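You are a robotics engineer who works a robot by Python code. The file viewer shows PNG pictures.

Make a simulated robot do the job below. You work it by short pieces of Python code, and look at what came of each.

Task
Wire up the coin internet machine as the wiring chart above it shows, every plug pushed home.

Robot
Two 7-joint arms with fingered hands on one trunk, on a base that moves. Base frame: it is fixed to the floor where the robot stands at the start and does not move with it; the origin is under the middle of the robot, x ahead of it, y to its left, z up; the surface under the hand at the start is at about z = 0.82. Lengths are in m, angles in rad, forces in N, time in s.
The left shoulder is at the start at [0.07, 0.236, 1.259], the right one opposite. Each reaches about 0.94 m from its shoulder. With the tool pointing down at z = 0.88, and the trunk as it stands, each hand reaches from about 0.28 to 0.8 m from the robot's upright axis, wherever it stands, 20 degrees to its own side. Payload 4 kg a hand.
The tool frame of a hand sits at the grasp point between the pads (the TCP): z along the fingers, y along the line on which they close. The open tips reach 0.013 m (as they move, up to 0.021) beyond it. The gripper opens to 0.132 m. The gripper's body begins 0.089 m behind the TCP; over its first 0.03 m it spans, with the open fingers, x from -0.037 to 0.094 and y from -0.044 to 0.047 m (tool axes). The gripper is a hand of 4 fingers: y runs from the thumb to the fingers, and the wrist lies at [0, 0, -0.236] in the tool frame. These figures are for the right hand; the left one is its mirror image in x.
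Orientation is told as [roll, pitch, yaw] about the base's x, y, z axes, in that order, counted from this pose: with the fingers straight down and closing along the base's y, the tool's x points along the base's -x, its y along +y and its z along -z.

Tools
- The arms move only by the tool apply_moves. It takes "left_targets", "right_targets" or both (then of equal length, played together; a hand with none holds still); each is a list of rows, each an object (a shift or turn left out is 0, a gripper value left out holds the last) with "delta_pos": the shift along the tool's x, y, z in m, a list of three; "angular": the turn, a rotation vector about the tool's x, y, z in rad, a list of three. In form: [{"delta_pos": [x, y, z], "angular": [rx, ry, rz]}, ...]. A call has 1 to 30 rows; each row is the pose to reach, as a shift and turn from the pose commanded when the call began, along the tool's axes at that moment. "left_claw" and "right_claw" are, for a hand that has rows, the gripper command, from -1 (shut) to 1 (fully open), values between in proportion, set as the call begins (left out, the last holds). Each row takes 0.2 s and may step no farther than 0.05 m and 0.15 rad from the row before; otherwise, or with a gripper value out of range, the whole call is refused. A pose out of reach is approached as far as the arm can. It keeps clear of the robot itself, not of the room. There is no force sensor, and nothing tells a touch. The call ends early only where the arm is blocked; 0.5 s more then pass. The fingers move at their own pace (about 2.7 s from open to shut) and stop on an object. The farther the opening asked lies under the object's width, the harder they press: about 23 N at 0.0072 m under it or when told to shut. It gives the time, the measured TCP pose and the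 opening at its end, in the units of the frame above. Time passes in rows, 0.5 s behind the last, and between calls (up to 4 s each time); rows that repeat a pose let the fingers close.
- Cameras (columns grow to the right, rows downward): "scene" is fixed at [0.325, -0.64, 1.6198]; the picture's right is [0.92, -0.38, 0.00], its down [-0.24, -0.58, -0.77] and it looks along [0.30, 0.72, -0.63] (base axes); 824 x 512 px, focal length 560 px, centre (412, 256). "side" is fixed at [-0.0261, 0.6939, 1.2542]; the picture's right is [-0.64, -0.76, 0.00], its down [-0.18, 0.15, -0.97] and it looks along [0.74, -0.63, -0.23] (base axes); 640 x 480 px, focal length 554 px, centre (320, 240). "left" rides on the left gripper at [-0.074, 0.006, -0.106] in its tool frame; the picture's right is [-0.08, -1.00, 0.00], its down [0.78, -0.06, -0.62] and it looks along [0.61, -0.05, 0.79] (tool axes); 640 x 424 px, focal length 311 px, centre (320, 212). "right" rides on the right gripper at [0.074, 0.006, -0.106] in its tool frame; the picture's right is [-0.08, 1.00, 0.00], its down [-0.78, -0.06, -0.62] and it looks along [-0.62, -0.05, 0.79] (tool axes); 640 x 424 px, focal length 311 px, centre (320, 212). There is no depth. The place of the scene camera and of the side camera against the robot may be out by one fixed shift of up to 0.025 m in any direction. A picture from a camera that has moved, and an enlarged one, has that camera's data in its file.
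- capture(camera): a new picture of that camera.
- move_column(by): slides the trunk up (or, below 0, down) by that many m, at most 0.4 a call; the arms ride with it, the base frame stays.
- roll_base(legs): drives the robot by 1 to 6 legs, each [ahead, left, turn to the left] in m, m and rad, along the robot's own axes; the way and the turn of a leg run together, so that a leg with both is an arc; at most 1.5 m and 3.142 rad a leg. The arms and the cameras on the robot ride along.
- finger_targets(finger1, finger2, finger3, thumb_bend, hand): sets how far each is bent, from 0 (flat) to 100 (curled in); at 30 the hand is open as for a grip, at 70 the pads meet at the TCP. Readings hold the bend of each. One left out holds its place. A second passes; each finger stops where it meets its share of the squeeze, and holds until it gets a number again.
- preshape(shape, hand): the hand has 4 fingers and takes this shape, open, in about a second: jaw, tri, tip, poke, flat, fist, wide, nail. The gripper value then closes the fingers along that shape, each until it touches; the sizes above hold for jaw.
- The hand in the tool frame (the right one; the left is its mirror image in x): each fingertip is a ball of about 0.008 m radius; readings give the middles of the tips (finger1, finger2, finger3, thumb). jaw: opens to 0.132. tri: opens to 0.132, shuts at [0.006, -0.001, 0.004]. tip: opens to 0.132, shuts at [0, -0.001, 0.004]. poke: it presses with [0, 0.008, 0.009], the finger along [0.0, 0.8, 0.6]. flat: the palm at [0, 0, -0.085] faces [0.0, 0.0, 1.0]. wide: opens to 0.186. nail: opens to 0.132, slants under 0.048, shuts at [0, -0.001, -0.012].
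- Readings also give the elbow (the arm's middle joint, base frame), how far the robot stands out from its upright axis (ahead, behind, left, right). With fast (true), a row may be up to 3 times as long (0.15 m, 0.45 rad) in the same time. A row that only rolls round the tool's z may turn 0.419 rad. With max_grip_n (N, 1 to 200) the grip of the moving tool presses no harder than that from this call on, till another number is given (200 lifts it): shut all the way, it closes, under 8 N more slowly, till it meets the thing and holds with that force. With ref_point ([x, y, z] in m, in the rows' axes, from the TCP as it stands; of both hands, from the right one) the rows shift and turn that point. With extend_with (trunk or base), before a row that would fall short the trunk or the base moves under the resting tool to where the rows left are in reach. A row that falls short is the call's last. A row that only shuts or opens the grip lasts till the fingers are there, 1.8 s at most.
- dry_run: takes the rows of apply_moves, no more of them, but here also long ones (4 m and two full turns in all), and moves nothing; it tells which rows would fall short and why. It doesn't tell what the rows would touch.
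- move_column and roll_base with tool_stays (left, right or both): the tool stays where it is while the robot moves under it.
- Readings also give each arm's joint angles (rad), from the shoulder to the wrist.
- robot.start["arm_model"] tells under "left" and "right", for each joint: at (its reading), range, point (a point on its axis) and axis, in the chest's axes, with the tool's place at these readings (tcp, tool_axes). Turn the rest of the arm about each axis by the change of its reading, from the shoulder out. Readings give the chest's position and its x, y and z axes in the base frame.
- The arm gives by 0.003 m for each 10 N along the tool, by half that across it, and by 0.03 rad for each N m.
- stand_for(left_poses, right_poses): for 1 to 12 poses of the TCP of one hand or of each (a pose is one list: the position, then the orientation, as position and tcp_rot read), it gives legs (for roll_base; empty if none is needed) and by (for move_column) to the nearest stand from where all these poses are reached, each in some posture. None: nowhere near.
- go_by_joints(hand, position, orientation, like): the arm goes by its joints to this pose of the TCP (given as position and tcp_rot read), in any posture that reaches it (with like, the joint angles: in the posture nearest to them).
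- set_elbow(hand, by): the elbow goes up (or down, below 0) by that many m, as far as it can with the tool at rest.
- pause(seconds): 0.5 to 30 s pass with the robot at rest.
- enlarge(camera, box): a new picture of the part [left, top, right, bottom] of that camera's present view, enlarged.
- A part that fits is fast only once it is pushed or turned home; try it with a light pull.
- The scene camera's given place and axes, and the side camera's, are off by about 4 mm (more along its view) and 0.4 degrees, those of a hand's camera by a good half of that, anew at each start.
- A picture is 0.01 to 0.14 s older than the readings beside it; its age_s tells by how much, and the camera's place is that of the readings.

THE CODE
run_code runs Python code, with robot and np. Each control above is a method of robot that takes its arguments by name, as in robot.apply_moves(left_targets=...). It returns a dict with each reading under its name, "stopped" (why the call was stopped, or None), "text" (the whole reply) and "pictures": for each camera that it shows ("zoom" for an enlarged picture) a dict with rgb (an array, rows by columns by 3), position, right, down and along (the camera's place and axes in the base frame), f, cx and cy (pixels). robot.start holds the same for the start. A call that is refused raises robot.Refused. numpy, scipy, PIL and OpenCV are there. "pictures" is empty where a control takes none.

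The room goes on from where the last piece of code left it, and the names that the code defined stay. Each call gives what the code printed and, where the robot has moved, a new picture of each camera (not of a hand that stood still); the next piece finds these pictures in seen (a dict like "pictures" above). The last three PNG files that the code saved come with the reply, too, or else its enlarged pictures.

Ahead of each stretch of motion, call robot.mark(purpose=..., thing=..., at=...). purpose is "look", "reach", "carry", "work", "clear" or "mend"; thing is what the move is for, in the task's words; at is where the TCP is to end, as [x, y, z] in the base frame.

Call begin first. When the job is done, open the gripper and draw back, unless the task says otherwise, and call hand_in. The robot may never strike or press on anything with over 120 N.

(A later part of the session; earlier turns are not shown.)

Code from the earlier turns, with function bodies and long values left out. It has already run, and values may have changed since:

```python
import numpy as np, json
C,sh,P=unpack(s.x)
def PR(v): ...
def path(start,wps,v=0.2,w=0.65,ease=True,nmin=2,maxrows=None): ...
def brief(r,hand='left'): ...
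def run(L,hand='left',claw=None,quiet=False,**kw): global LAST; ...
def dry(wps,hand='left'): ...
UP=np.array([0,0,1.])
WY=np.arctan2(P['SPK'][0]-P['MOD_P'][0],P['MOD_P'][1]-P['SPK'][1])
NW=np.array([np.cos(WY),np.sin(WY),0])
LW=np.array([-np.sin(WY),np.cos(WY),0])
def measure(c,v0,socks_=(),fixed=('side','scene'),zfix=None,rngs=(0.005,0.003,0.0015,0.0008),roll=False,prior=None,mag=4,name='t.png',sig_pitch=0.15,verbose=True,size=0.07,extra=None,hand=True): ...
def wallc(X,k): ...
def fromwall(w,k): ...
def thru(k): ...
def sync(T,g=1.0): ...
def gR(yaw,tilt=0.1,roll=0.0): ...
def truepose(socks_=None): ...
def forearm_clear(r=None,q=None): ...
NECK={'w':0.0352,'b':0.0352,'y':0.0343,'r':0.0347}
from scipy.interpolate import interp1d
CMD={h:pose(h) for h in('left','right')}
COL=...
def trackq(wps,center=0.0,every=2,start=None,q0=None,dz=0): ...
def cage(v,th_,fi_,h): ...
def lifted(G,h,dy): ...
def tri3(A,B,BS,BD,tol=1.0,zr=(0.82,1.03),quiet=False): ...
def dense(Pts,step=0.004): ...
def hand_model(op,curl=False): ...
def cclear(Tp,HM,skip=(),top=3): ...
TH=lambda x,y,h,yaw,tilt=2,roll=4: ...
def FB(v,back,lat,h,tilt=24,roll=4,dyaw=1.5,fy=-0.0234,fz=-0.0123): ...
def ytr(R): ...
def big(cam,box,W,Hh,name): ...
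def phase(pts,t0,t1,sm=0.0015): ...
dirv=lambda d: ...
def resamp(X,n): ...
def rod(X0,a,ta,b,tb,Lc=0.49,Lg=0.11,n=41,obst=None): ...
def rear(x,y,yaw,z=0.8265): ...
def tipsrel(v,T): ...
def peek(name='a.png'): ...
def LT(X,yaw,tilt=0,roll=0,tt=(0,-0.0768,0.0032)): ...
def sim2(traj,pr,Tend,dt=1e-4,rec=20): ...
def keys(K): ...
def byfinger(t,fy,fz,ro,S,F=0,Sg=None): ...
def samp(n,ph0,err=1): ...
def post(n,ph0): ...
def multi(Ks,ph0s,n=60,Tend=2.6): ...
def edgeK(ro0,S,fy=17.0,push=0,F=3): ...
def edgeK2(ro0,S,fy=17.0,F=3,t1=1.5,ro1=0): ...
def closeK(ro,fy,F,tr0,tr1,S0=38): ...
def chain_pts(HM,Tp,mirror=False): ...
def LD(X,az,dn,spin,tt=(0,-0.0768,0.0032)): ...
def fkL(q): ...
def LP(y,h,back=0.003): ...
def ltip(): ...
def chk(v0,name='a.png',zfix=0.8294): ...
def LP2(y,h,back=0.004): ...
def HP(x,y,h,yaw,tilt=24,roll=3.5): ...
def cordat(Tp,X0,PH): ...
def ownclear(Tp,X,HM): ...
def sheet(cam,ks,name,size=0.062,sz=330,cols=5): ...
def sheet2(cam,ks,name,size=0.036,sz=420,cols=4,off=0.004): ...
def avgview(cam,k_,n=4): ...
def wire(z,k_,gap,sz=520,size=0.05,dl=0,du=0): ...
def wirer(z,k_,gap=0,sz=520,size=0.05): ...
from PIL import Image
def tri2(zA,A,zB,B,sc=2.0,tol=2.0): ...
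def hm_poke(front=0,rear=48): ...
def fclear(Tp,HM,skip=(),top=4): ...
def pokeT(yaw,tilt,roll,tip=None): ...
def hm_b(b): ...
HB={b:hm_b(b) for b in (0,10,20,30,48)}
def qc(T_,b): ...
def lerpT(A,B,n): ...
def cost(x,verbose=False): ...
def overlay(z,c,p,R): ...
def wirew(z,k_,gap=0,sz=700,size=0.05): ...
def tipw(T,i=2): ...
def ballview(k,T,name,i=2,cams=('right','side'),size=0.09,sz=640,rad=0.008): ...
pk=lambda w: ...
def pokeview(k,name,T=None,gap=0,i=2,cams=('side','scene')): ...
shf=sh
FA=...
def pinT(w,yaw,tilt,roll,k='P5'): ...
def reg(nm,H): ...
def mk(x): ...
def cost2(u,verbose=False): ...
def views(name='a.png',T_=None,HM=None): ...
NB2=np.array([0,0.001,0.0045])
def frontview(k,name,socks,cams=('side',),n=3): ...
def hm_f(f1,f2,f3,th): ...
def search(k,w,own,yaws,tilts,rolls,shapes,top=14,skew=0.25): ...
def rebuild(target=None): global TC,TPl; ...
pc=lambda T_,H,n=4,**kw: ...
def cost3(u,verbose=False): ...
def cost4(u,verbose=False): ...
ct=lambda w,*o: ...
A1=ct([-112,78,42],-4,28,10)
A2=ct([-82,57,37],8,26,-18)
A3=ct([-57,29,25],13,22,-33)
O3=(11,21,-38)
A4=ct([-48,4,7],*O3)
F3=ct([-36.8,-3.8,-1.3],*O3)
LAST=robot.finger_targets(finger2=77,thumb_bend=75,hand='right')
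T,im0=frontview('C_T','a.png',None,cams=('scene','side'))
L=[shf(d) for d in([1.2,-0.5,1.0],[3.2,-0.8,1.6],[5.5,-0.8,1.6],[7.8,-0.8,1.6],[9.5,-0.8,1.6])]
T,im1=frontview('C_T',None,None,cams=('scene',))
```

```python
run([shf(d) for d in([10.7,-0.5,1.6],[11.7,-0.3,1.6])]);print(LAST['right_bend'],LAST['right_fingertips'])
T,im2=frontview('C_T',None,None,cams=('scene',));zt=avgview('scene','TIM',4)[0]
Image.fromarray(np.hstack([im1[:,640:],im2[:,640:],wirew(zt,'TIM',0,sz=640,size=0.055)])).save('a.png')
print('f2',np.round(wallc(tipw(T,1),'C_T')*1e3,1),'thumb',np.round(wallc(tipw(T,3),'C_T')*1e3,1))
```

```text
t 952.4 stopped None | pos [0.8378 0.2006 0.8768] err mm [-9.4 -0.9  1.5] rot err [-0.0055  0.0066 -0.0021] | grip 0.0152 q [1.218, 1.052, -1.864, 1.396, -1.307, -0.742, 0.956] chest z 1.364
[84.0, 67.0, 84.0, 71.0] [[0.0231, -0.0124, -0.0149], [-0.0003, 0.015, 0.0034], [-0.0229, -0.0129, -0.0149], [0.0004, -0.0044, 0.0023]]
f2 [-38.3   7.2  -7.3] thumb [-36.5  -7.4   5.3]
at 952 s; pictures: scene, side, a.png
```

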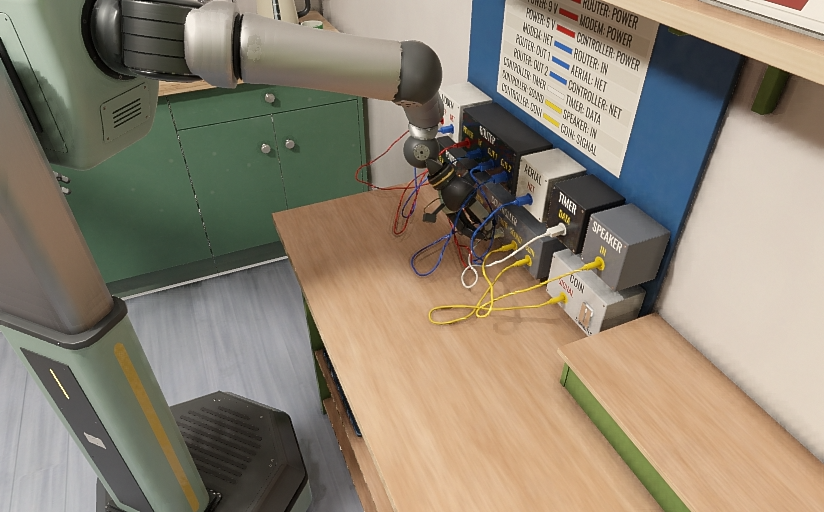

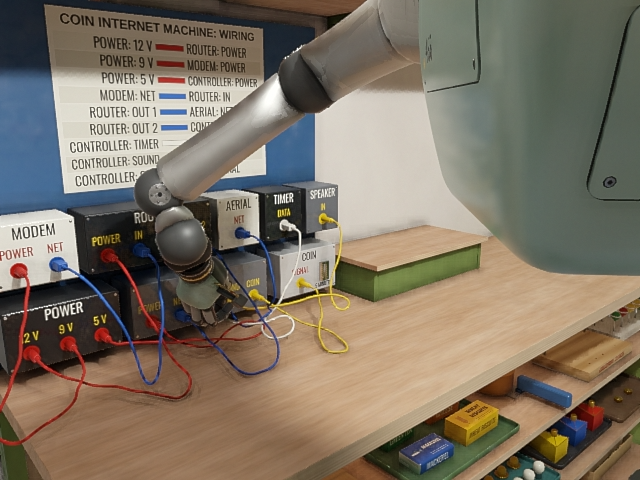

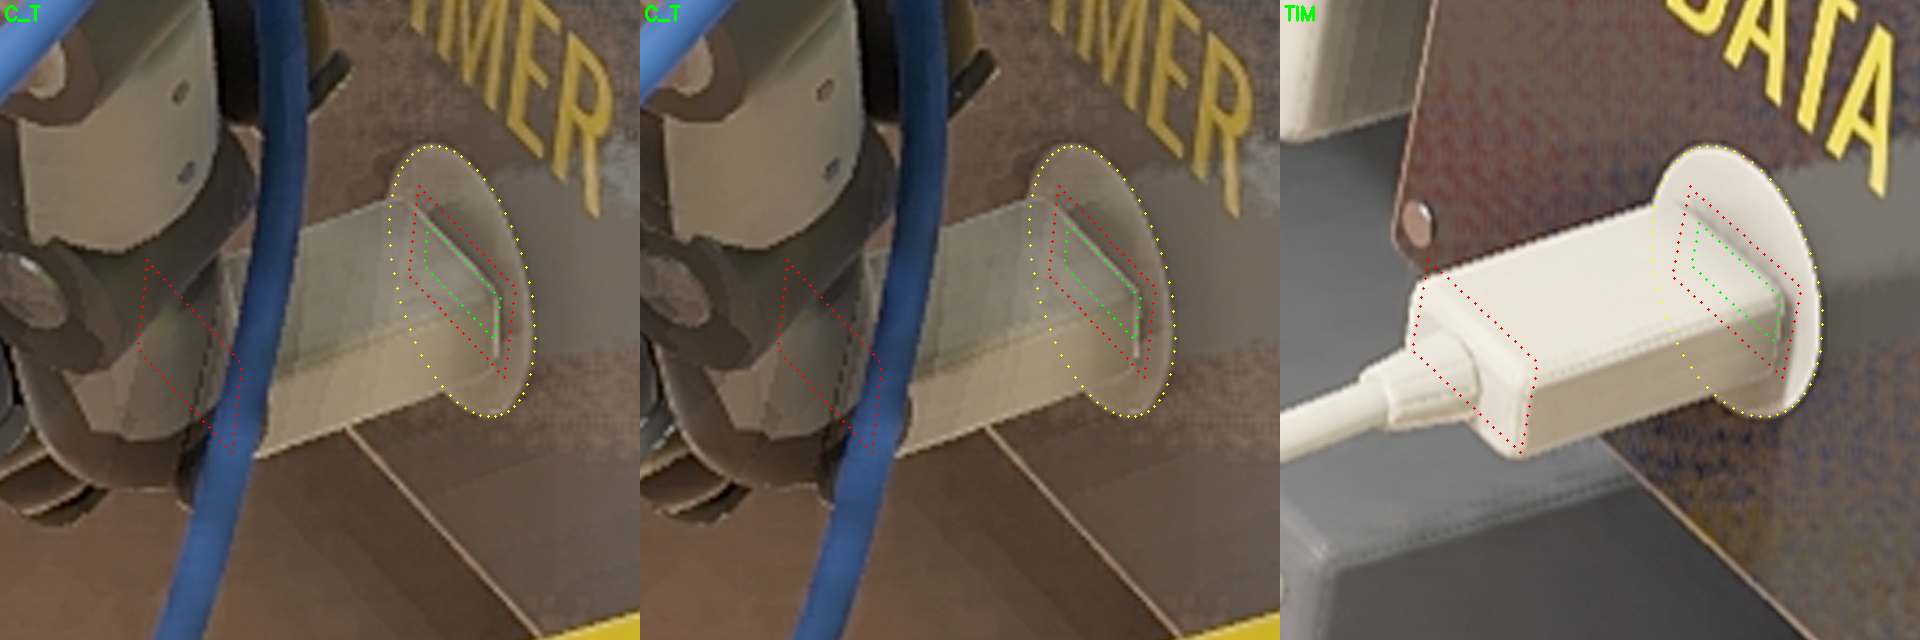

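```python
robot.mark(purpose='clear',thing='let go of the white plug in CONTROLLER TIMER',at=A3[0].tolist())
run([shf(d) for d in([9.0,-0.4,1.6],[6.0,-0.5,1.6],[3.3,-0.6,1.6])])
LAST=robot.finger_targets(finger2=62,thumb_bend=65,hand='right');print(LAST['right_bend'],LAST['right_fingertips'])
run(path(CMD['right'],[A4,A3],v=0.04,w=0.3))
views('b.png')
T,im3=frontview('C_T',None,None,cams=('scene',));Image.fromarray(np.hstack([im3[:,640:],wirew(zt,'TIM',0,sz=640,size=0.055)])).save('a.png')
```

```text
t 953.2 stopped None | pos [0.8372 0.2011 0.8763] err mm [-1.6  0.1  1. ] rot err [-0.0042 -0.0028 -0.002 ] | grip 0.0152 q [1.216, 1.058, -1.861, 1.415, -1.318, -0.756, 0.979] chest z 1.3631
[84.0, 62.0, 84.0, 66.0] [[0.0231, -0.0124, -0.0149], [-0.0007, 0.0208, 0.0047], [-0.0229, -0.0129, -0.0149], [-0.0002, -0.0174, 0.0044]]
t 956.7 stopped None | pos [0.8145 0.2363 0.8997] err mm [ 0.1  2.8 -0.5] rot err [ 0.0011 -0.0022  0.0031] | grip 0.0151 q [1.255, 1.119, -1.812, 1.604, -1.37, -0.773, 1.052] chest z 1.3629
at 957 s; pictures: scene, right, side, b.png, a.png
```

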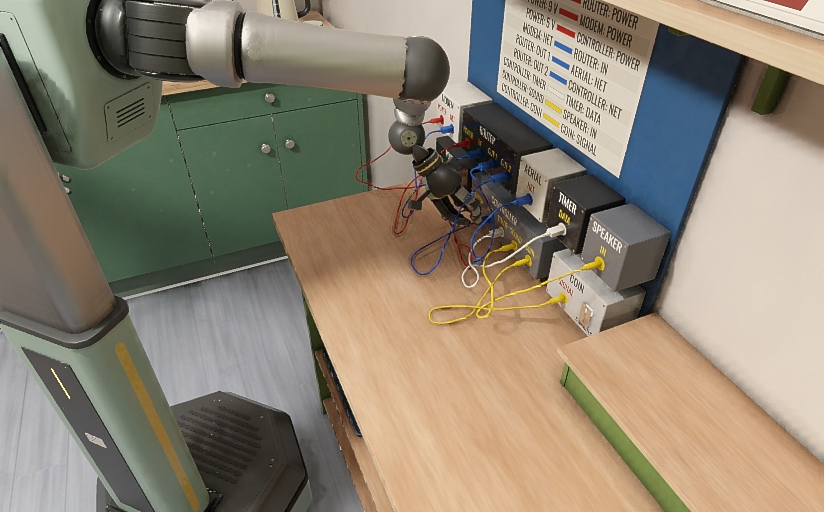

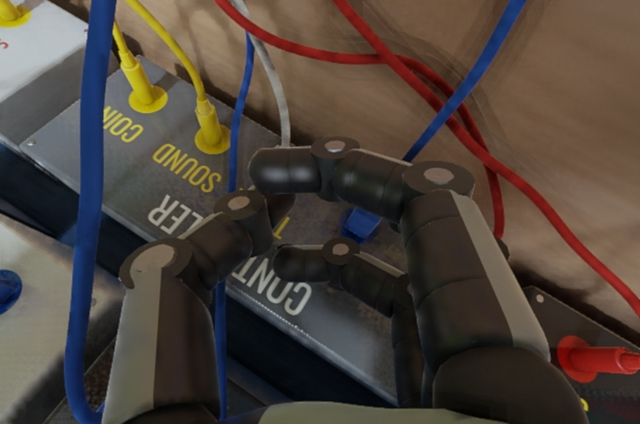

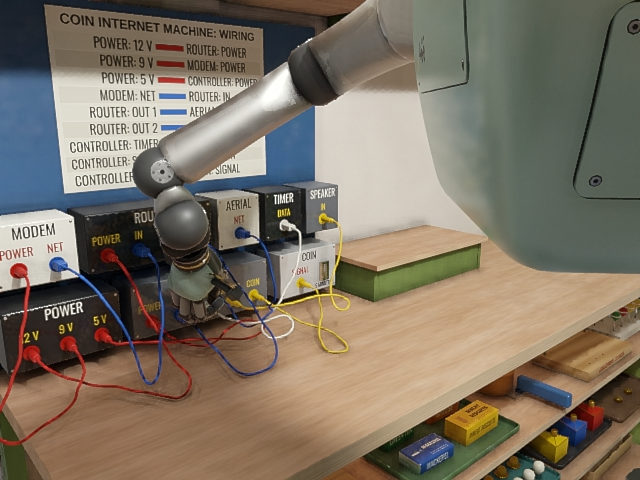

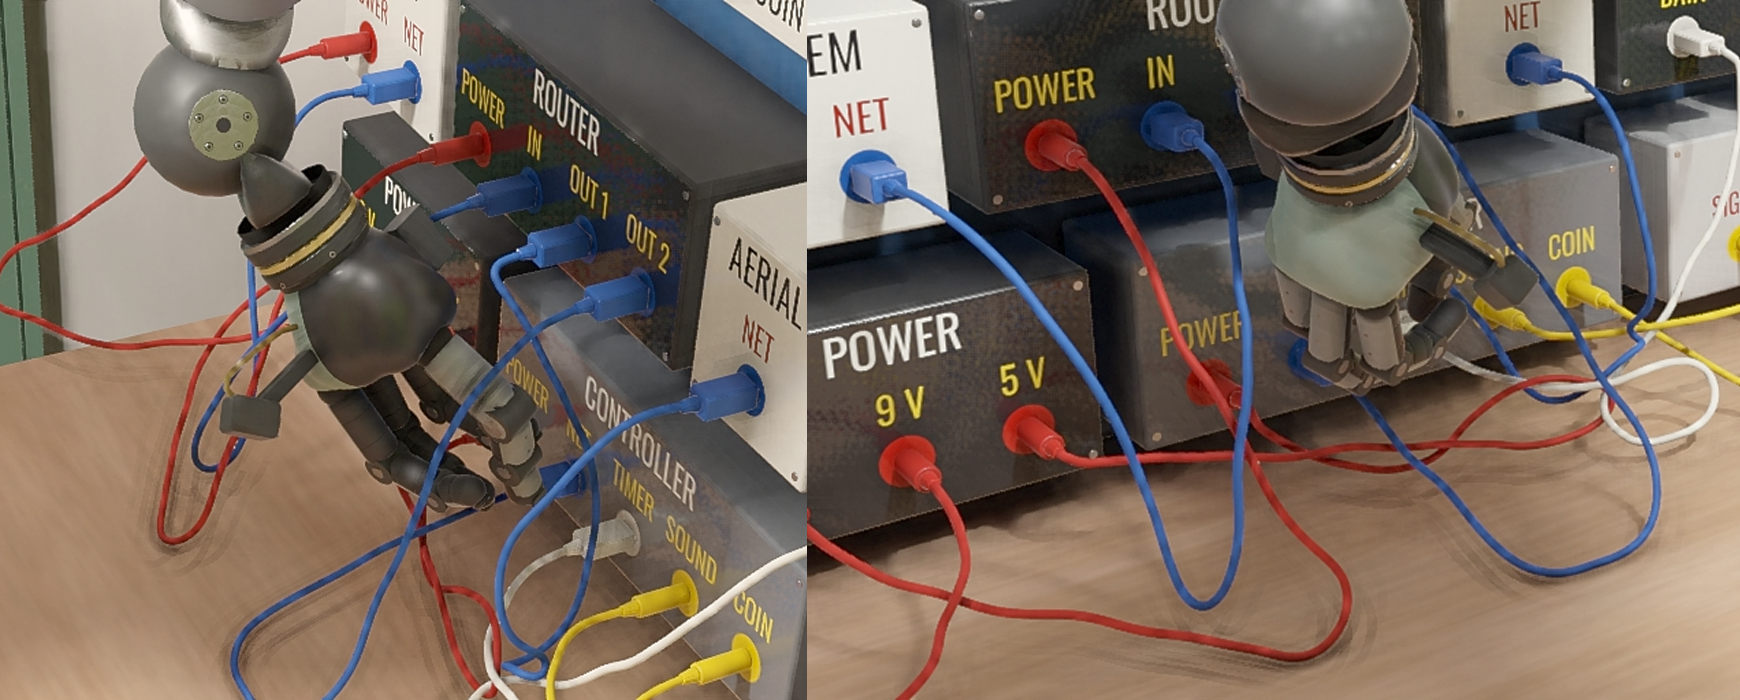

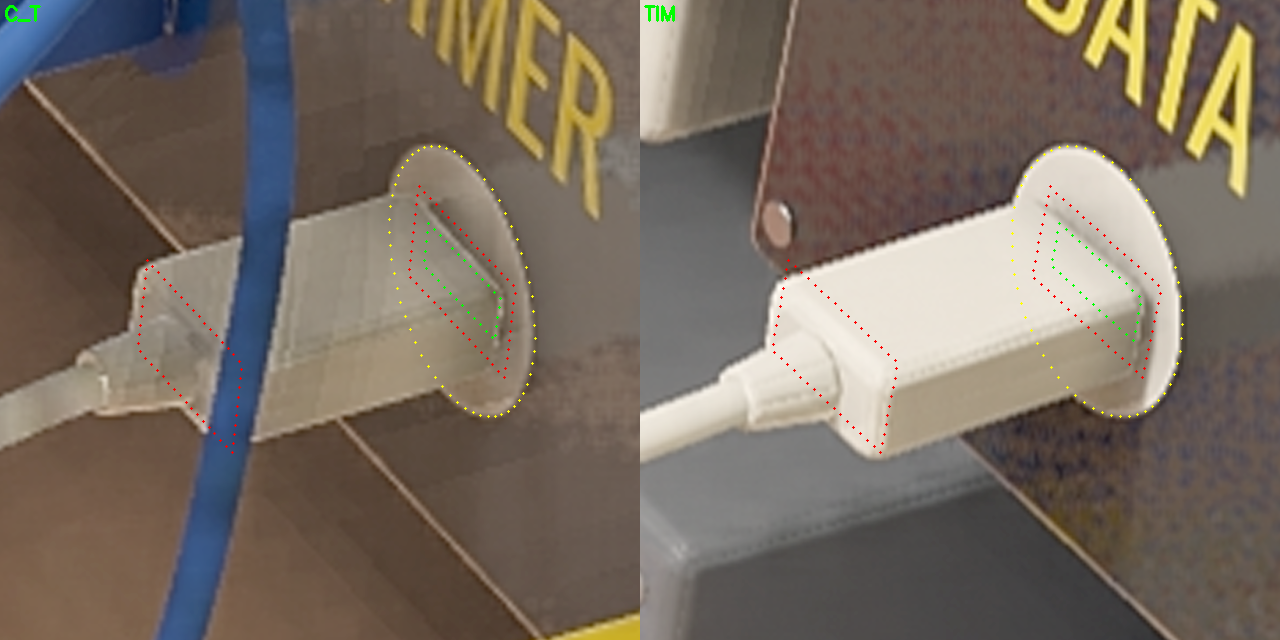

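```python
FA[4]=[[-0.0125,-0.015],[0.006,-0.014],[0.030,-0.042]];fsh=interp1d([0,30,48,70,84],FA,axis=0);reg('t',hm_f(84,62,84,64))
up_=lambda k,w,*o:pinT(w,*o,k=k)
U1=up_('RT_O1',[-118,4,-20],0,30,3)
for O4 in [(0,30,0),(0,40,0)]:
    U2=up_('RT_O1',[-66,0,26],*O4);F4=up_('RT_O1',[-37,0,-0.8],*O4)
    W_=[A2,A1,U1,U2,F4]
    print(O4,[round(qc(T_,'t')*1e3) for T_ in path(CMD['right'],W_,v=0.12,w=0.6)])
    q_=trackq(W_+[up_('RT_IN',[-37,0,0],*O4),up_('RT_O2',[-37,0,0],*O4)],every=3);print(forearm_clear(q=q_)[0][3:5])
    for k in('RT_O1','RT_IN','RT_O2'): print(k,pc(up_(k,[-35,0,-0.8],*O4),HB['t'],5))
print(dry(W_))
```

```text
(0, 30, 0) [4, 4, 5, 7, 11, 16, 20, 22, 23, 26, 34, 38, 38, 30, 20, 8, 3]
0 [0.81  0.239 0.903] [ 1.26  1.12 -1.8   1.62 -1.36 -0.76  1.06] 0.1 0.181
3 [0.781 0.267 0.914] [ 1.25  1.31 -1.74  1.85 -1.13 -0.72  1.14] 0.34 0.178
6 [0.76  0.279 0.918] [ 1.18  1.51 -1.75  2.   -0.71 -0.66  1.14] 0.51 0.192
9 [0.772 0.271 1.021] [ 1.36  1.55 -1.58  2.11 -1.22 -0.61  1.27] 0.25 0.165
12 [0.833 0.32  1.011] [ 1.37  1.34 -1.57  1.83 -1.21 -0.58  1.19] 0.25 0.151
15 [0.834 0.245 1.011] [ 1.35  1.55 -1.58  1.9  -1.09 -0.54  1.03] 0.38 0.154
16 [0.835 0.216 1.011] [ 1.34  1.63 -1.59  1.91 -1.04 -0.52  0.96] 0.43 0.155
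[[ 0.558 -0.028  1.36 ]
 [ 0.711  0.198  1.29 ]]
RT_O1 [(2.4, 'thumb', 'plRT_O1'), (6.8, 'rear', 'B2'), (7.1, 'f2', 'plRT_O1'), (8.2, 'thumb', 'B2'), (9.8, 'thumb', 'plRT_O2')]
RT_IN [(0.8, 'rear', 'B1'), (2.4, 'thumb', 'plRT_IN'), (7.1, 'f2', 'plRT_IN'), (7.3, 'thumb', 'B1'), (9.7, 'thumb', 'plRT_O1')]
RT_O2 [(2.0, 'rear', 'B3up'), (2.4, 'thumb', 'plRT_O2'), (6.2, 'thumb', 'B3up'), (7.1, 'f2', 'plRT_O2'), (10.5, 'front', 'plRT_O2')]
(0, 40, 0) [4, 4, 5, 7, 11, 16, 20, 22, 23, 26, 34, 38, 38, 30, 20, 8, 3]
0 [0.81  0.239 0.903] [ 1.26  1.12 -1.8   1.62 -1.36 -0.76  1.06] 0.1 0.181
3 [0.781 0.267 0.914] [ 1.25  1.31 -1.74  1.85 -1.13 -0.72  1.14] 0.34 0.178
6 [0.76  0.279 0.918] [ 1.18  1.51 -1.75  2.   -0.71 -0.66  1.14] 0.51 0.192
9 [0.772 0.271 1.021] [ 1.34  1.56 -1.6   2.16 -1.16 -0.73  1.28] 0.31 0.18
12 [0.832 0.32  1.011] [ 1.33  1.37 -1.61  1.94 -1.1  -0.81  1.21] 0.37 0.169
15 [0.834 0.245 1.011] [ 1.29  1.59 -1.64  2.01 -0.9  -0.76  1.  ] 0.51 0.18
16 [0.834 0.216 1.011] [ 1.28  1.68 -1.66  2.02 -0.81 -0.73  0.91] 0.5 0.184
[[ 0.546 -0.041  1.362]
 [ 0.678  0.188  1.263]]
RT_O1 [(2.4, 'thumb', 'plRT_O1'), (5.2, 'rear', 'B2'), (7.1, 'f2', 'plRT_O1'), (8.2, 'thumb', 'B2'), (10.3, 'thumb', 'plRT_O2')]
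RT_IN [(-4.1, 'rear', 'B1'), (2.4, 'thumb', 'plRT_IN'), (7.1, 'f2', 'plRT_IN'), (7.3, 'thumb', 'B1'), (10.0, 'thumb', 'B2')]
RT_O2 [(-2.1, 'rear', 'B3up'), (2.4, 'thumb', 'plRT_O2'), (6.2, 'thumb', 'B3up'), (7.1, 'f2', 'plRT_O2'), (12.0, 'f2', 'plRT_O1')]
every row is in reach
right fingertips at the last pose, as now bent (base frame): [[0.806, 0.258, 1.006], [0.836, 0.293, 1.006], [0.841, 0.259, 1.036], [0.836, 0.254, 1.006]]
at 957 s; pictures: scene, side
```

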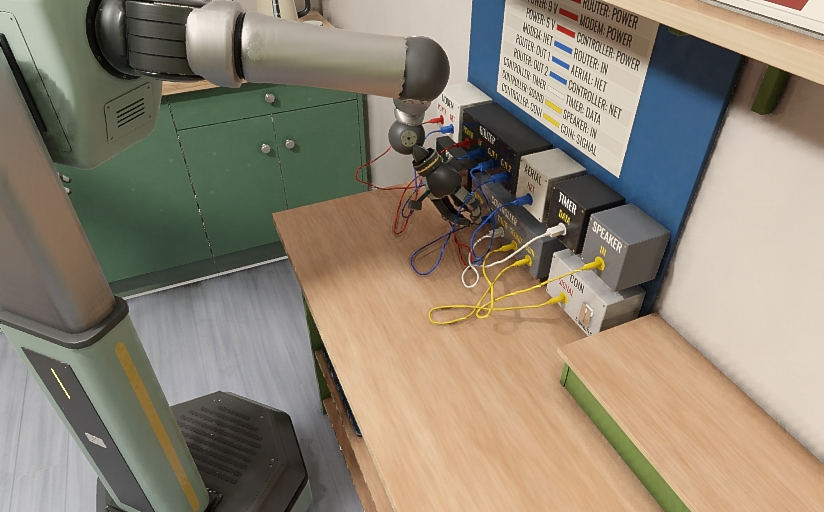

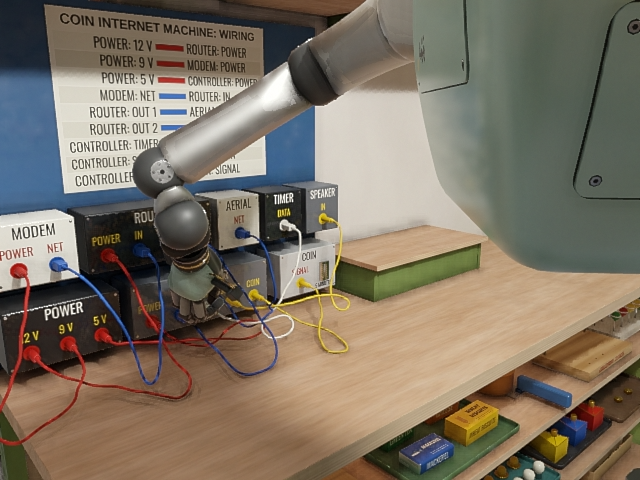

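```python
O4=(0,27,0);U1=up_('RT_O1',[-116,4,-20],0,29,3);U2=up_('RT_O1',[-58,0,24],*O4);F4=up_('RT_O1',[-37,0,-0.8],*O4)
robot.mark(purpose='reach',thing='blue plug in ROUTER OUT 1, to press it fully home',at=F4[0].tolist())
run(path(CMD['right'],[A2,A1,U1,U2],v=0.1,w=0.5));print(LAST['right_elbow'],forearm_clear()[1])
views('b.png')
```

```text
t 960.6 stopped None | pos [0.8127 0.2727 1.0331] err mm [-0.2  2.4 -2.2] rot err [ 0.0036 -0.0017  0.0014] | grip 0.0151 q [1.342, 1.529, -1.471, 1.957, -1.262, -0.494, 1.148] chest z 1.3639
[0.578, -0.001, 1.3579] 0.13115271941874498
at 961 s; pictures: scene, right, side, b.png
```

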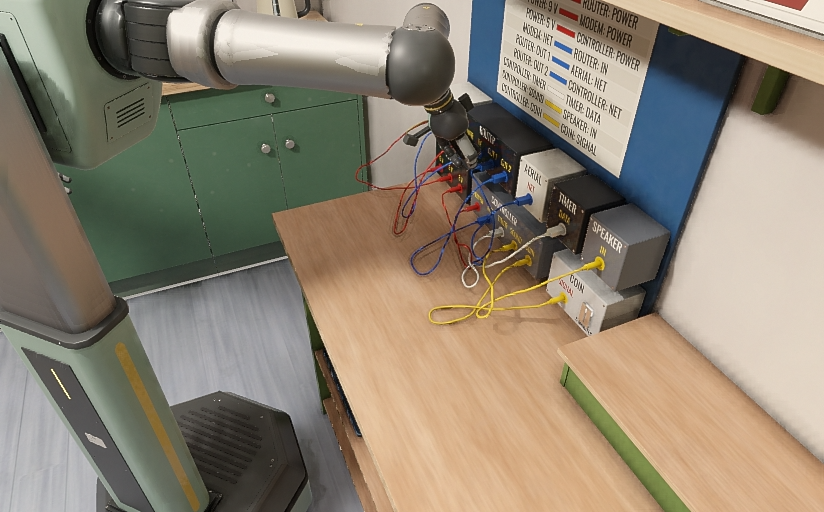

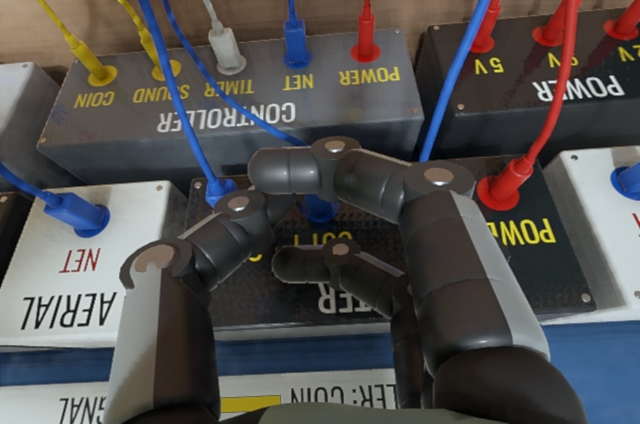

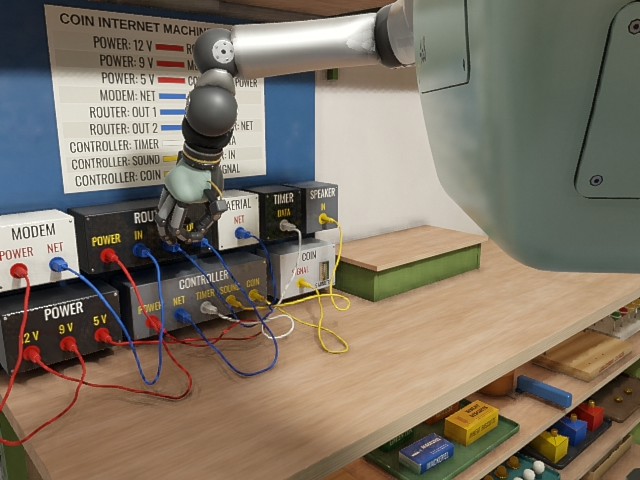

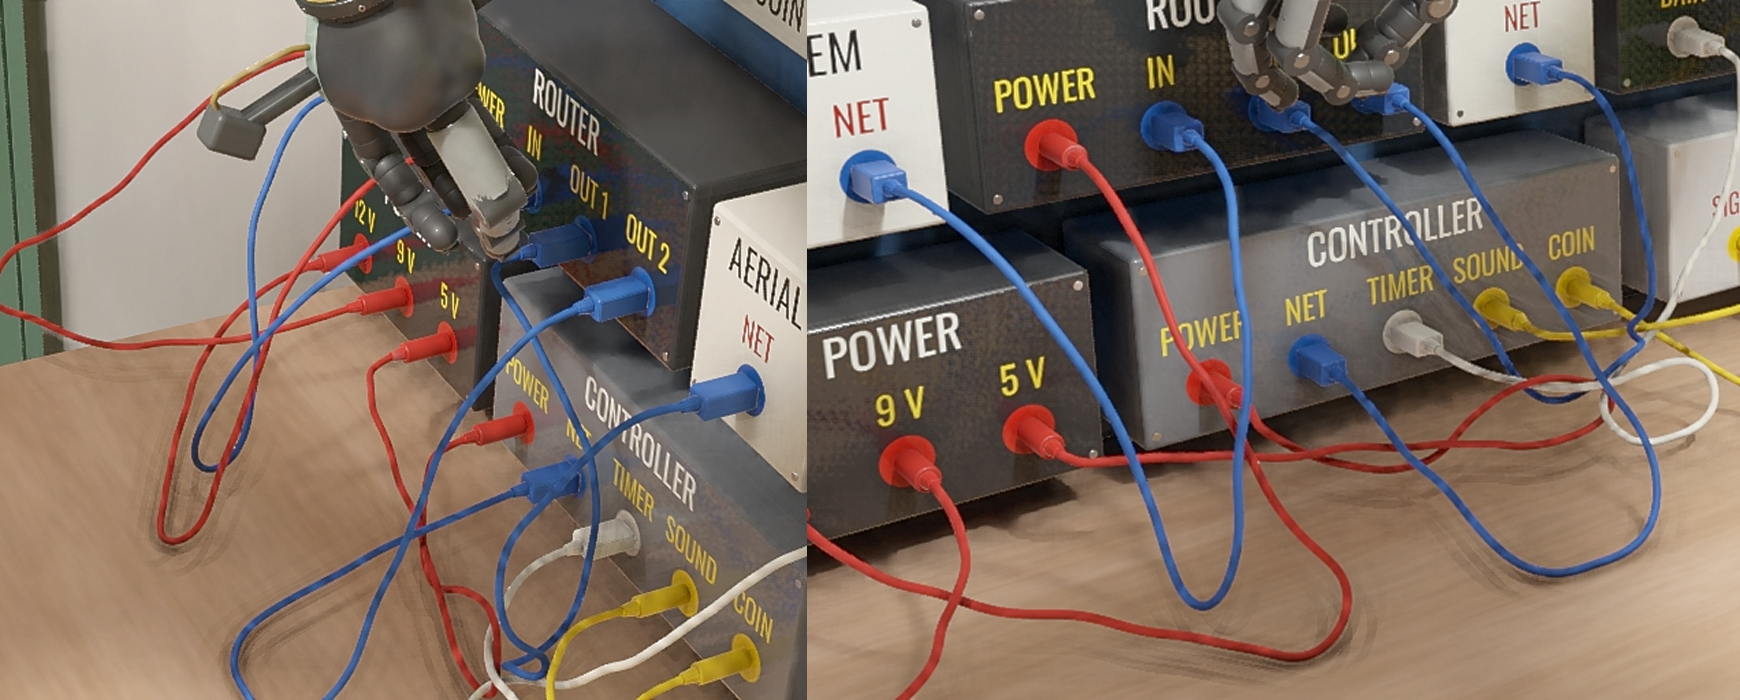

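```python
def gaps(ks,socks,fixed=('side','scene'),mag=6,name='a.png',sz=300):
    tl=[]
    for k in ks:
        c=COL[k];v0=np.r_[P[k]-NW*0.0005,WY,np.radians(-1),0]
        try:
            v,T,vs=measure(c,v0,socks_=socks,fixed=fixed,rngs=(0.002,0.0012,0.0008,0.0006),roll=c in 'bw',prior=thru(k),mag=mag,name=None,verbose=False)
        except Exception as e: print(k,'fail',e);continue
        p_,R_=PR(v);print('%-6s'%k,np.round(wallc(p_,k)*1e3,2),'yaw %.1f pitch %.1f roll %.1f'%(np.degrees(v[3]-WY),np.degrees(v[4]),np.degrees(v[5])),'boot',np.round(wallc(p_-R_[:,0]*NECK[c],k)*1e3,1));VV[k]=v
        tl.append((wirer if c in 'ry' else wirew)(vs[0],k,0,sz=sz,size=0.05))
    if name and tl:
        while len(tl)%4: tl.append(np.zeros_like(tl[0]))
        Image.fromarray(np.vstack([np.hstack(tl[i:i+4]) for i in range(0,len(tl),4)])).save(name)
VV={}
gaps(['C_P','C_N','C_T','C_S','C_C','RT_P','AER','RT_O1'],['C_P','C_N','C_T','C_C','RT_P','AER','P9'],sz=450)
```

```text
C_P    [-1.18 -0.25  0.28] yaw 1.3 pitch 0.3 roll 0.0 boot [-35.9  -1.1   0.4]
C_N    [-1.1   0.41 -0.06] yaw -0.7 pitch -0.5 roll 0.7 boot [-36.3   0.8  -0.4]
C_T    [-0.52  0.13  0.25] yaw 0.7 pitch -0.1 roll 1.7 boot [-35.7  -0.3   0.2]
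C_S    [ 0.02 -0.03  0.43] yaw -0.1 pitch -0.4 roll -0.0 boot [-34.3   0.    0.2]
C_C    [ 0.08 -0.    0.2 ] yaw 1.1 pitch -1.0 roll -0.0 boot [-34.2  -0.6  -0.4]
RT_P   [ 0.12 -0.1   0.08] yaw 0.3 pitch -0.4 roll -0.0 boot [-34.6  -0.3  -0.2]
AER    [-0.41  0.19  0.2 ] yaw -0.1 pitch -0.3 roll 0.1 boot [-35.6   0.3  -0. ]
RT_O1  [-1.24 -0.02  0.42] yaw 0.2 pitch -1.1 roll 0.4 boot [-36.4  -0.2  -0.3]
at 961 s; pictures: a.png
```

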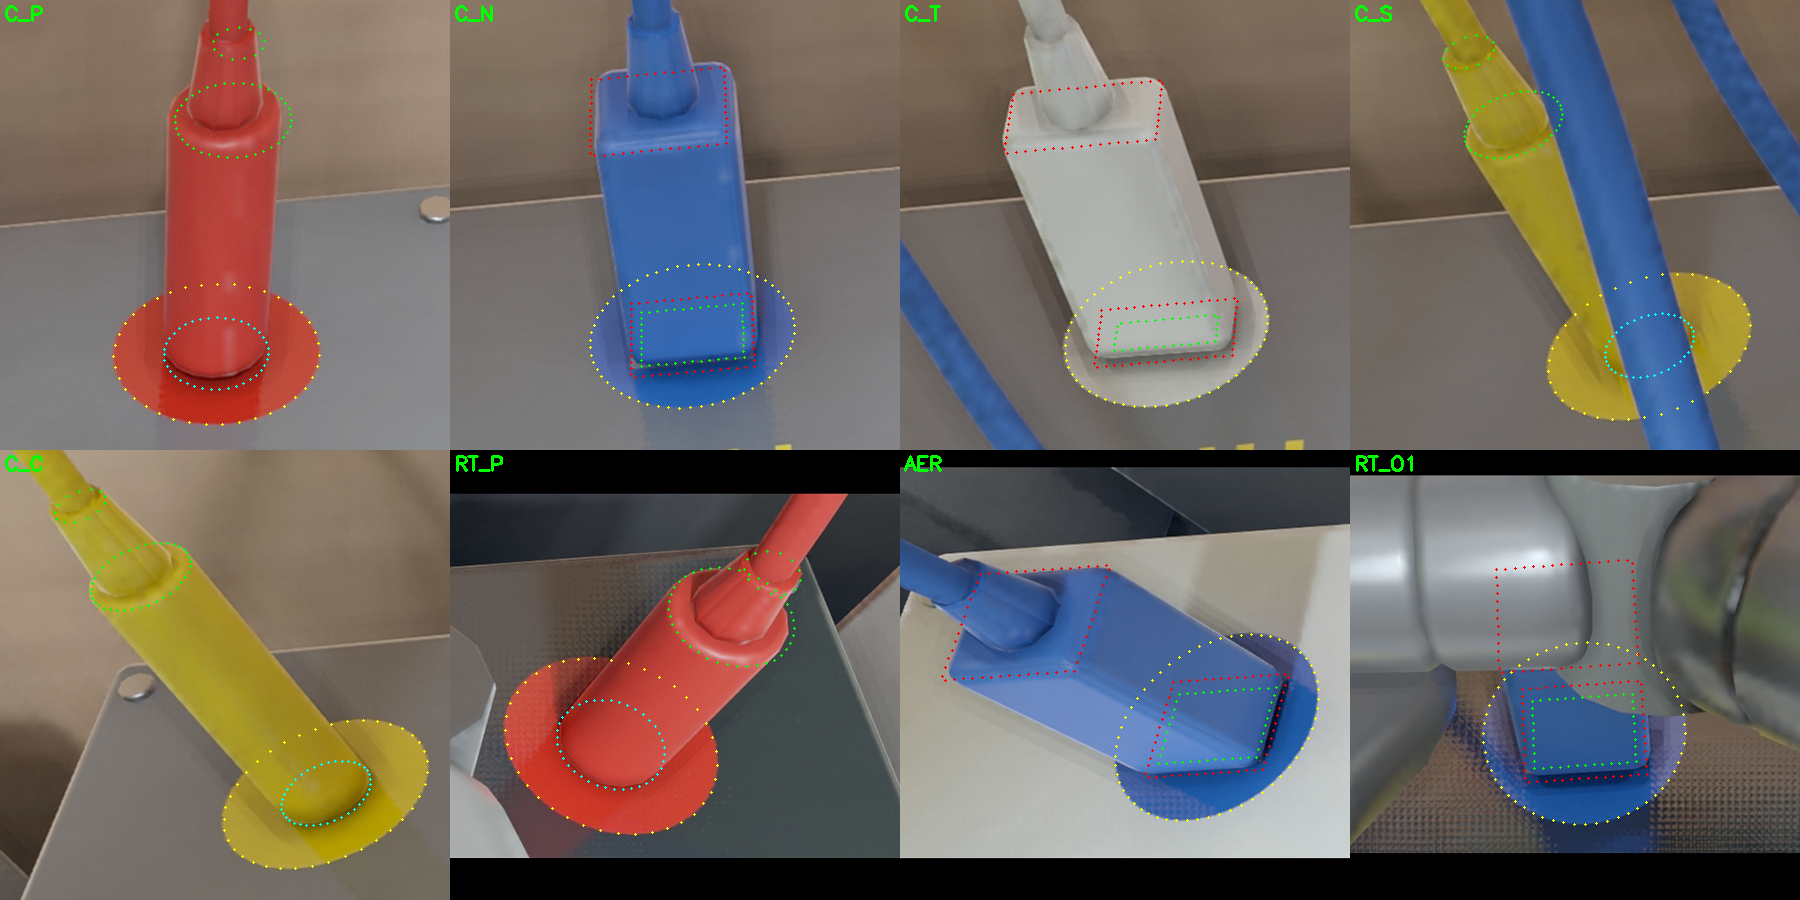

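```python
rows=[]
for cam in ['side','scene']:
    tl=[]
    for k in ['P12','P9','P5','C_P']:
        z,d,n=avgview(cam,k,n=6);tl.append(wirer(z,k,0,sz=440));print(cam,k,None if d is None else np.round(d*1e3,1),n)
    rows.append(np.hstack(tl))
Image.fromarray(np.vstack(rows)).save('a.png')
rows=[]
for cam in ['side','scene']:
    tl=[]
    for k in ['MOD_N','C_N','RT_O1','AER']:
        z,d,n=avgview(cam,k,n=6);tl.append(wire(z,k,0,sz=440));print(cam,k,None if d is None else np.round(d*1e3,1),n)
    rows.append(np.hstack(tl))
Image.fromarray(np.vstack(rows)).save('b.png')
```

```text
side P12 [0.  0.  0.1] 51
side P9 [-0. -0.  0.] 52
side P5 [-0. -0.  0.] 52
side C_P [-0.  0. -0.] 55
scene P12 [ 0.  -0.1  0.1] 35
scene P9 [-0.   0.1 -0.2] 44
scene P5 [ 0.  -0.2  0.2] 38
scene C_P [-0.  -0.  -0.1] 55
side MOD_N [0.  0.  0.1] 51
side C_N [-0.   0.3  0.2] 51
side RT_O1 [ 0.   0.1 -0.8] 14
side AER [0.  0.  0.1] 55
scene MOD_N None 0
scene C_N [ 0.  -0.6  0.7] 35
scene RT_O1 [-0.   0.   0.3] 17
scene AER [-0.  -0.2  0.2] 49
at 961 s; pictures: a.png, b.png
```

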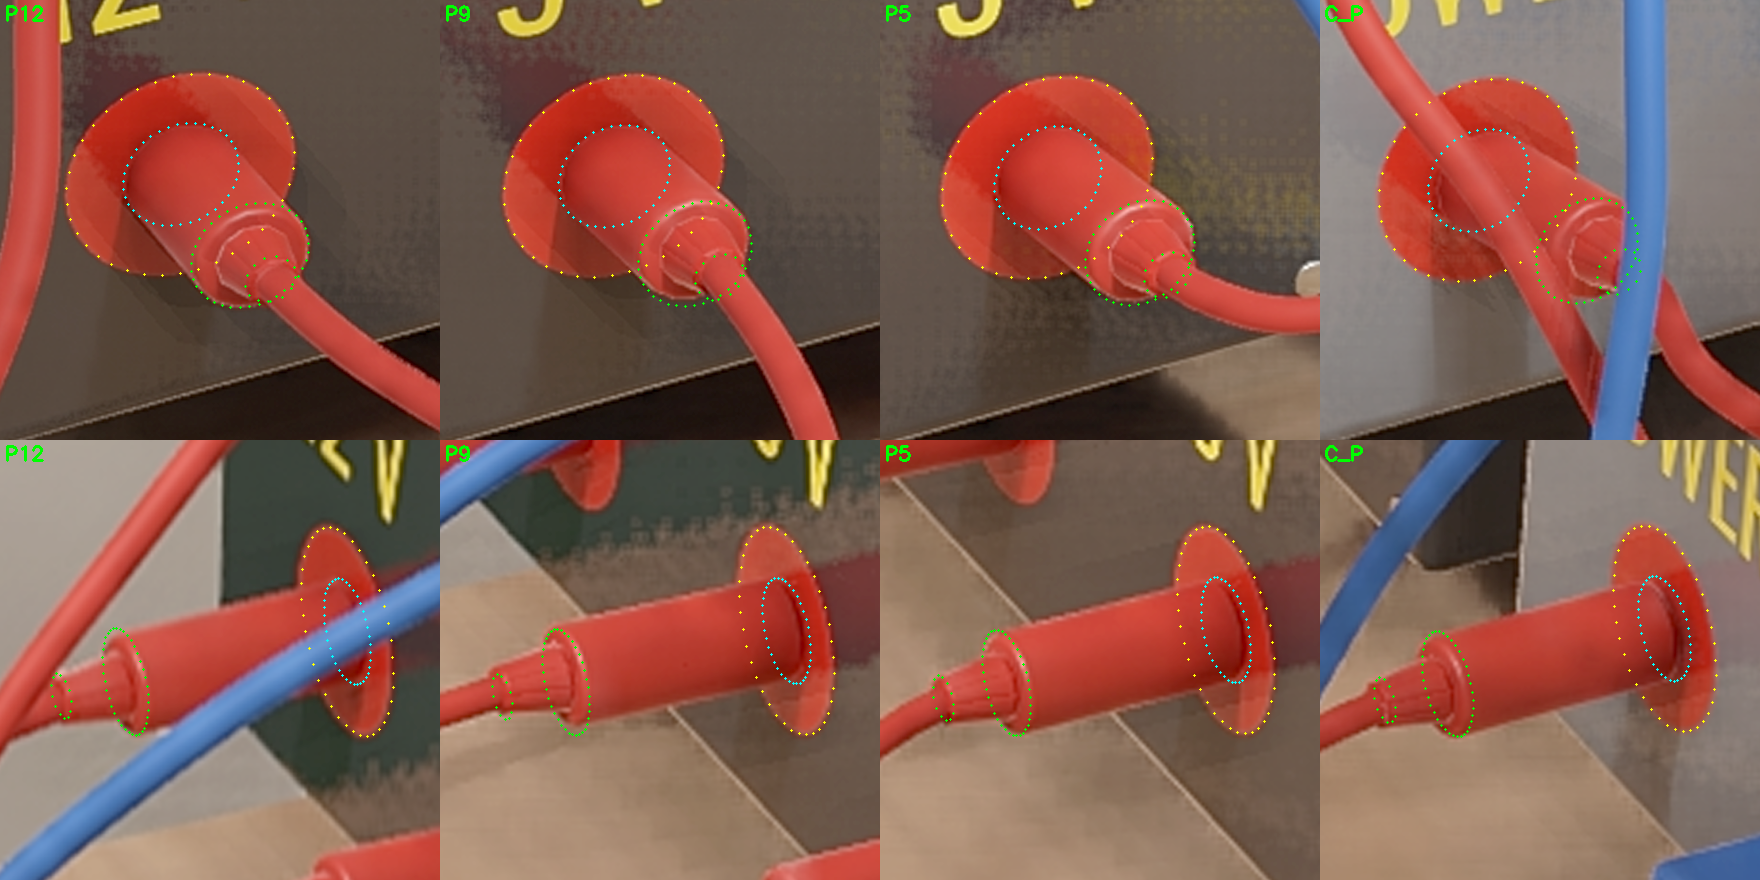

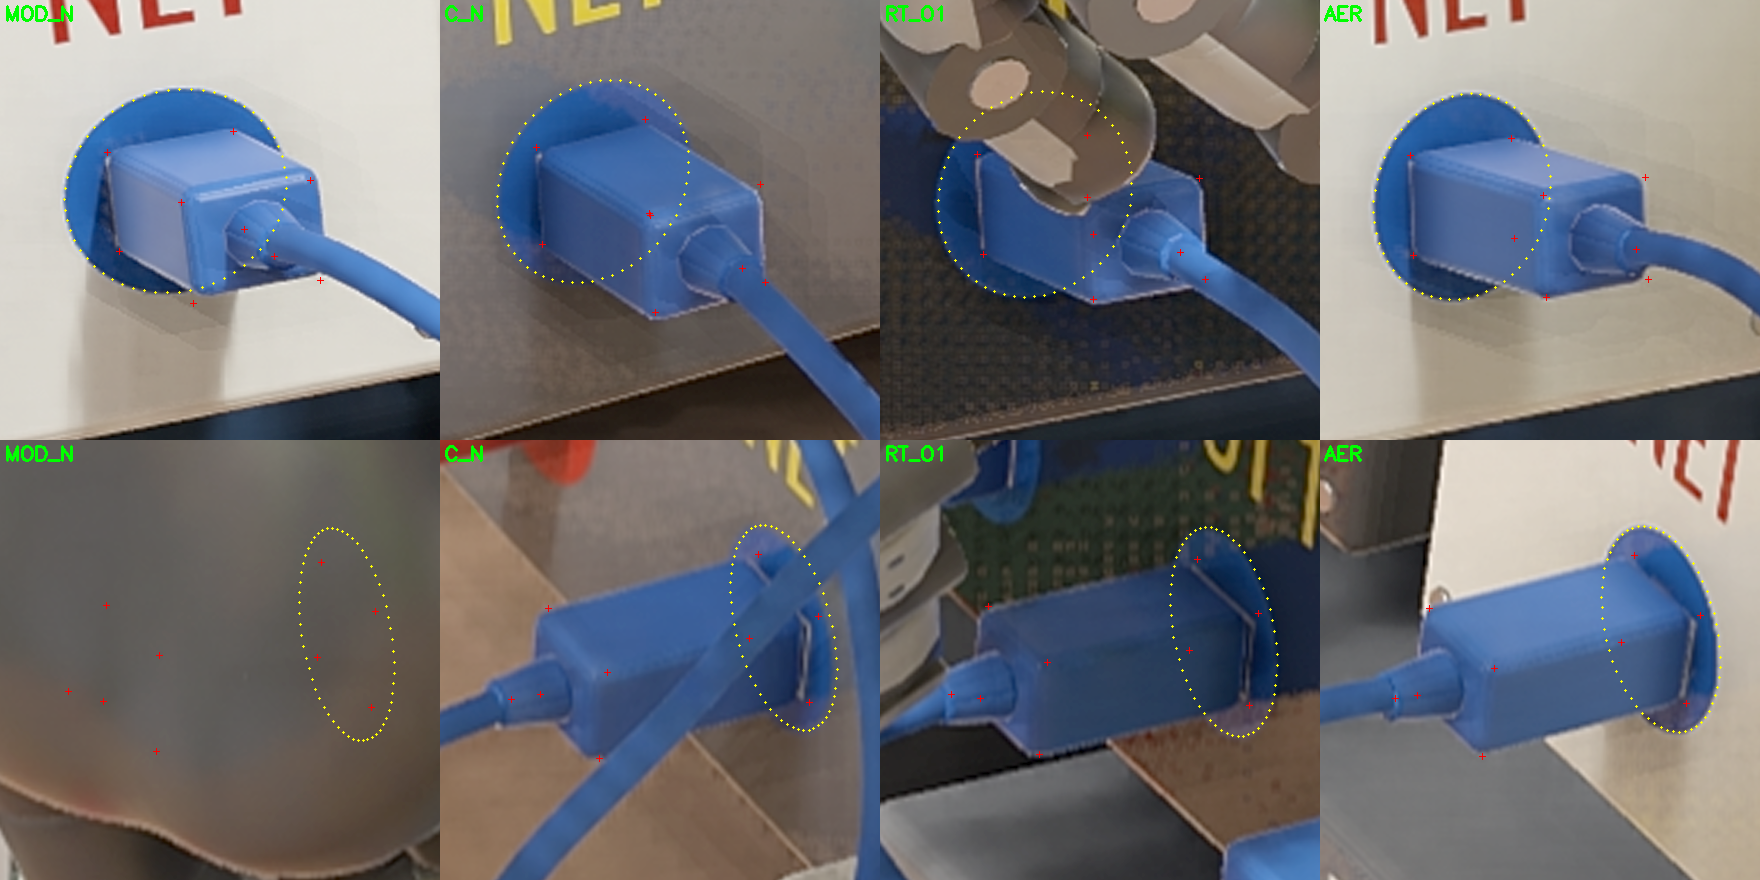

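```python
print('C_N');search('C_N',[-35,0,0],'B3low',range(-18,19,6),range(15,61,5),range(-30,31,5),[(84,84),(55,84)],top=8,skew=0.16)
print('C_P');search('C_P',[-35,0,0],'R5',range(-18,19,6),range(15,61,5),range(0,61,5),[(84,84),(55,84)],top=8,skew=0.16)
```

```text
C_N
2.01 (84, 84, -6, 30, -5, -0.1) [(-1.6, 'rear', 'B3low'), (10.7, 'f2', 'plC_P'), (10.8, 'palm', 'B1'), (11.2, 'front', 'plC_N'), (12.9, 'palm', 'B3up')] [0.78  0.272 0.975]
2.16 (84, 84, 0, 30, -10, -0.0) [(-2.1, 'rear', 'B3low'), (9.6, 'palm', 'B1'), (11.3, 'f2', 'plC_P'), (11.3, 'front', 'plC_N'), (11.6, 'f2', 'R5')] [0.778 0.275 0.974]
2.2 (84, 84, 6, 30, -10, 0.1) [(-2.5, 'rear', 'B3low'), (9.5, 'palm', 'B3up'), (11.6, 'front', 'plC_N'), (12.1, 'f2', 'R5'), (13.8, 'f2', 'plC_P')] [0.777 0.269 0.974]
2.22 (84, 84, 6, 25, -10, 0.1) [(-0.3, 'rear', 'B3low'), (4.3, 'palm', 'B2'), (9.9, 'palm', 'B3up'), (10.5, 'wrist', 'B2'), (10.6, 'front', 'plC_N')] [0.786 0.271 0.979]
2.23 (84, 84, 0, 30, -5, -0.0) [(-2.1, 'rear', 'B3low'), (6.7, 'palm', 'B3up'), (11.3, 'front', 'plC_N'), (12.7, 'f2', 'plC_P'), (13.1, 'thumb', 'plC_T')] [0.778 0.266 0.975]
2.3 (84, 84, -6, 25, -5, -0.1) [(0.7, 'rear', 'B3low'), (3.8, 'palm', 'B2'), (7.1, 'wrist', 'B2'), (9.1, 'palm', 'B1'), (10.2, 'front', 'plC_N')] [0.789 0.272 0.98 ]
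2.33 (84, 84, -6, 30, 0, -0.1) [(-1.8, 'rear', 'B3low'), (4.1, 'palm', 'B3up'), (11.3, 'front', 'plC_N'), (12.7, 'f2', 'plC_P'), (13.4, 'thumb', 'plC_T')] [0.779 0.263 0.976]
2.33 (84, 84, 6, 30, -15, 0.1) [(-2.8, 'rear', 'B3low'), (9.4, 'palm', 'B1'), (9.8, 'f2', 'R5'), (11.7, 'front', 'plC_N'), (13.0, 'f2', 'plC_P')] [0.775 0.277 0.972]
C_P
1.47 (55, 84, -6, 40, 25, -0.09) [(1.5, 'thumb', 'B3low'), (9.2, 'rear', 'R5'), (10.7, 'palm', 'B1'), (11.2, 'thumb', 'plC_N'), (13.1, 'front', 'plC_P')] [0.757 0.281 0.956]
1.48 (55, 84, -6, 35, 25, -0.09) [(1.6, 'thumb', 'B3low'), (9.8, 'rear', 'R5'), (9.9, 'thumb', 'plC_N'), (10.9, 'palm', 'B1'), (12.5, 'front', 'plC_P')] [0.765 0.278 0.961]
1.49 (55, 84, -6, 45, 25, -0.09) [(1.4, 'thumb', 'B3low'), (8.3, 'rear', 'R5'), (10.2, 'palm', 'B1'), (12.4, 'thumb', 'plC_N'), (13.7, 'front', 'plC_P')] [0.75  0.285 0.949]
1.56 (55, 84, -6, 30, 25, -0.09) [(1.5, 'thumb', 'B3low'), (8.7, 'thumb', 'plC_N'), (10.1, 'rear', 'R5'), (10.9, 'palm', 'B1'), (11.8, 'front', 'plC_P')] [0.774 0.275 0.967]
1.67 (55, 84, -6, 50, 25, -0.09) [(0.9, 'thumb', 'B3low'), (7.3, 'rear', 'R5'), (8.8, 'palm', 'B1'), (13.5, 'thumb', 'plC_N'), (14.3, 'front', 'plC_P')] [0.743 0.288 0.942]
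1.68 (55, 84, -6, 25, 25, -0.09) [(1.6, 'thumb', 'B3low'), (7.2, 'thumb', 'plC_N'), (10.1, 'rear', 'R5'), (10.9, 'front', 'plC_P'), (11.3, 'palm', 'B1')] [0.783 0.272 0.971]
1.74 (55, 84, -6, 40, 20, -0.1) [(2.7, 'palm', 'B1'), (4.6, 'thumb', 'B3low'), (6.9, 'rear', 'R5'), (10.9, 'thumb', 'plC_N'), (13.0, 'front', 'plC_P')] [0.758 0.288 0.959]
1.79 (55, 84, -6, 45, 20, -0.1) [(2.7, 'palm', 'B1'), (4.3, 'thumb', 'B3low'), (5.8, 'rear', 'R5'), (12.0, 'thumb', 'plC_N'), (13.6, 'front', 'plC_P')] [0.75  0.291 0.952]
at 961 s; pictures: none, as the robot has not moved
```

```python
NB3=np.array([0,-0.004,0.0028])
def pin3(k,w,yaw,tilt,roll):
    R=gR(np.radians(yaw)+WY,np.radians(tilt),np.radians(roll));return fromwall(np.array(w,float)*1e-3,k)-R@NB3,R
def tipsw(T,k): print('  pinch',np.round(wallc(T[0]+T[1]@NB3,k)*1e3,1),'f2',np.round(wallc(tipw(T,1),k)*1e3,1),'thumb',np.round(wallc(tipw(T,3),k)*1e3,1))
def press(k,O,thing,x0=-37.5,extra=8.0,bo=(0,-0.3),cams=('scene',)):
    global LAST
    T=truepose();tipsw(T,k);w=wallc(T[0]+T[1]@NB3,k)*1e3;sync(T,0.8)
    if np.abs(w-[x0,*bo]).max()>1.6:
        run([pin3(k,[x0,*bo],*O)]*2,quiet=True);T=truepose();tipsw(T,k);sync(T,0.6)
    LAST=robot.finger_targets(finger2=77,thumb_bend=75,hand='right');T=truepose();tipsw(T,k)
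    mid=wallc((tipw(T,1)+tipw(T,3))/2,k)*1e3;G=CMD['right'];s_=lambda d:(G[0]+(NW*d[0]+LW*d[1]+UP*d[2])*1e-3,G[1])
    dy,dz=np.clip(-mid[1]*0.8,-2.5,2.5),np.clip((-0.3-mid[2])*0.8,-2.5,2.5)
    L=[s_([extra*a,dy*b,dz*b]) for a,b in((0.2,0.7),(0.48,1),(0.76,1),(1,1))]
    robot.mark(purpose='work',thing='press the %s fully home'%thing,at=L[-1][0].tolist())
    run(L);T,im=frontview(k,None,None,cams=cams);tipsw(T,k)
    return im,s_([2.6,dy,dz]),s_([5.3,dy,dz])
T=truepose();sync(T,0.6)
LAST=robot.finger_targets(finger1=56,finger2=61,thumb_bend=66,hand='right')
F4=pin3('RT_O1',[-37.5,-0.2,-0.4],*O4)
run(path(CMD['right'],[pin3('RT_O1',[-43,-0.2,8],*O4),F4],v=0.05,w=0.3));print(LAST['right_bend'],LAST['right_fingertips'])
T,im0=frontview('RT_O1','a.png',None,cams=('scene','side'));tipsw(T,'RT_O1')
```

```text
t 963.5 stopped None | pos [0.8351 0.2677 1.0085] err mm [ 0.8  2.1 -0.9] rot err [-0.0036  0.0012 -0.0003] | grip 0.0375 q [1.297, 1.501, -1.496, 1.857, -1.164, -0.497, 1.063] chest z 1.3639
[56.0, 61.0, 84.0, 66.0] [[0.0238, 0.0316, 0.0047], [-0.0002, 0.0234, 0.005], [-0.0229, -0.0129, -0.0149], [-0.0002, -0.0151, 0.0035]]
  pinch [-37.9   0.4  -1.2] f2 [-36.7  19.8  -3.2] thumb [-37.4 -18.7  -1.6]
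at 963 s; pictures: scene, right, side, a.png
```

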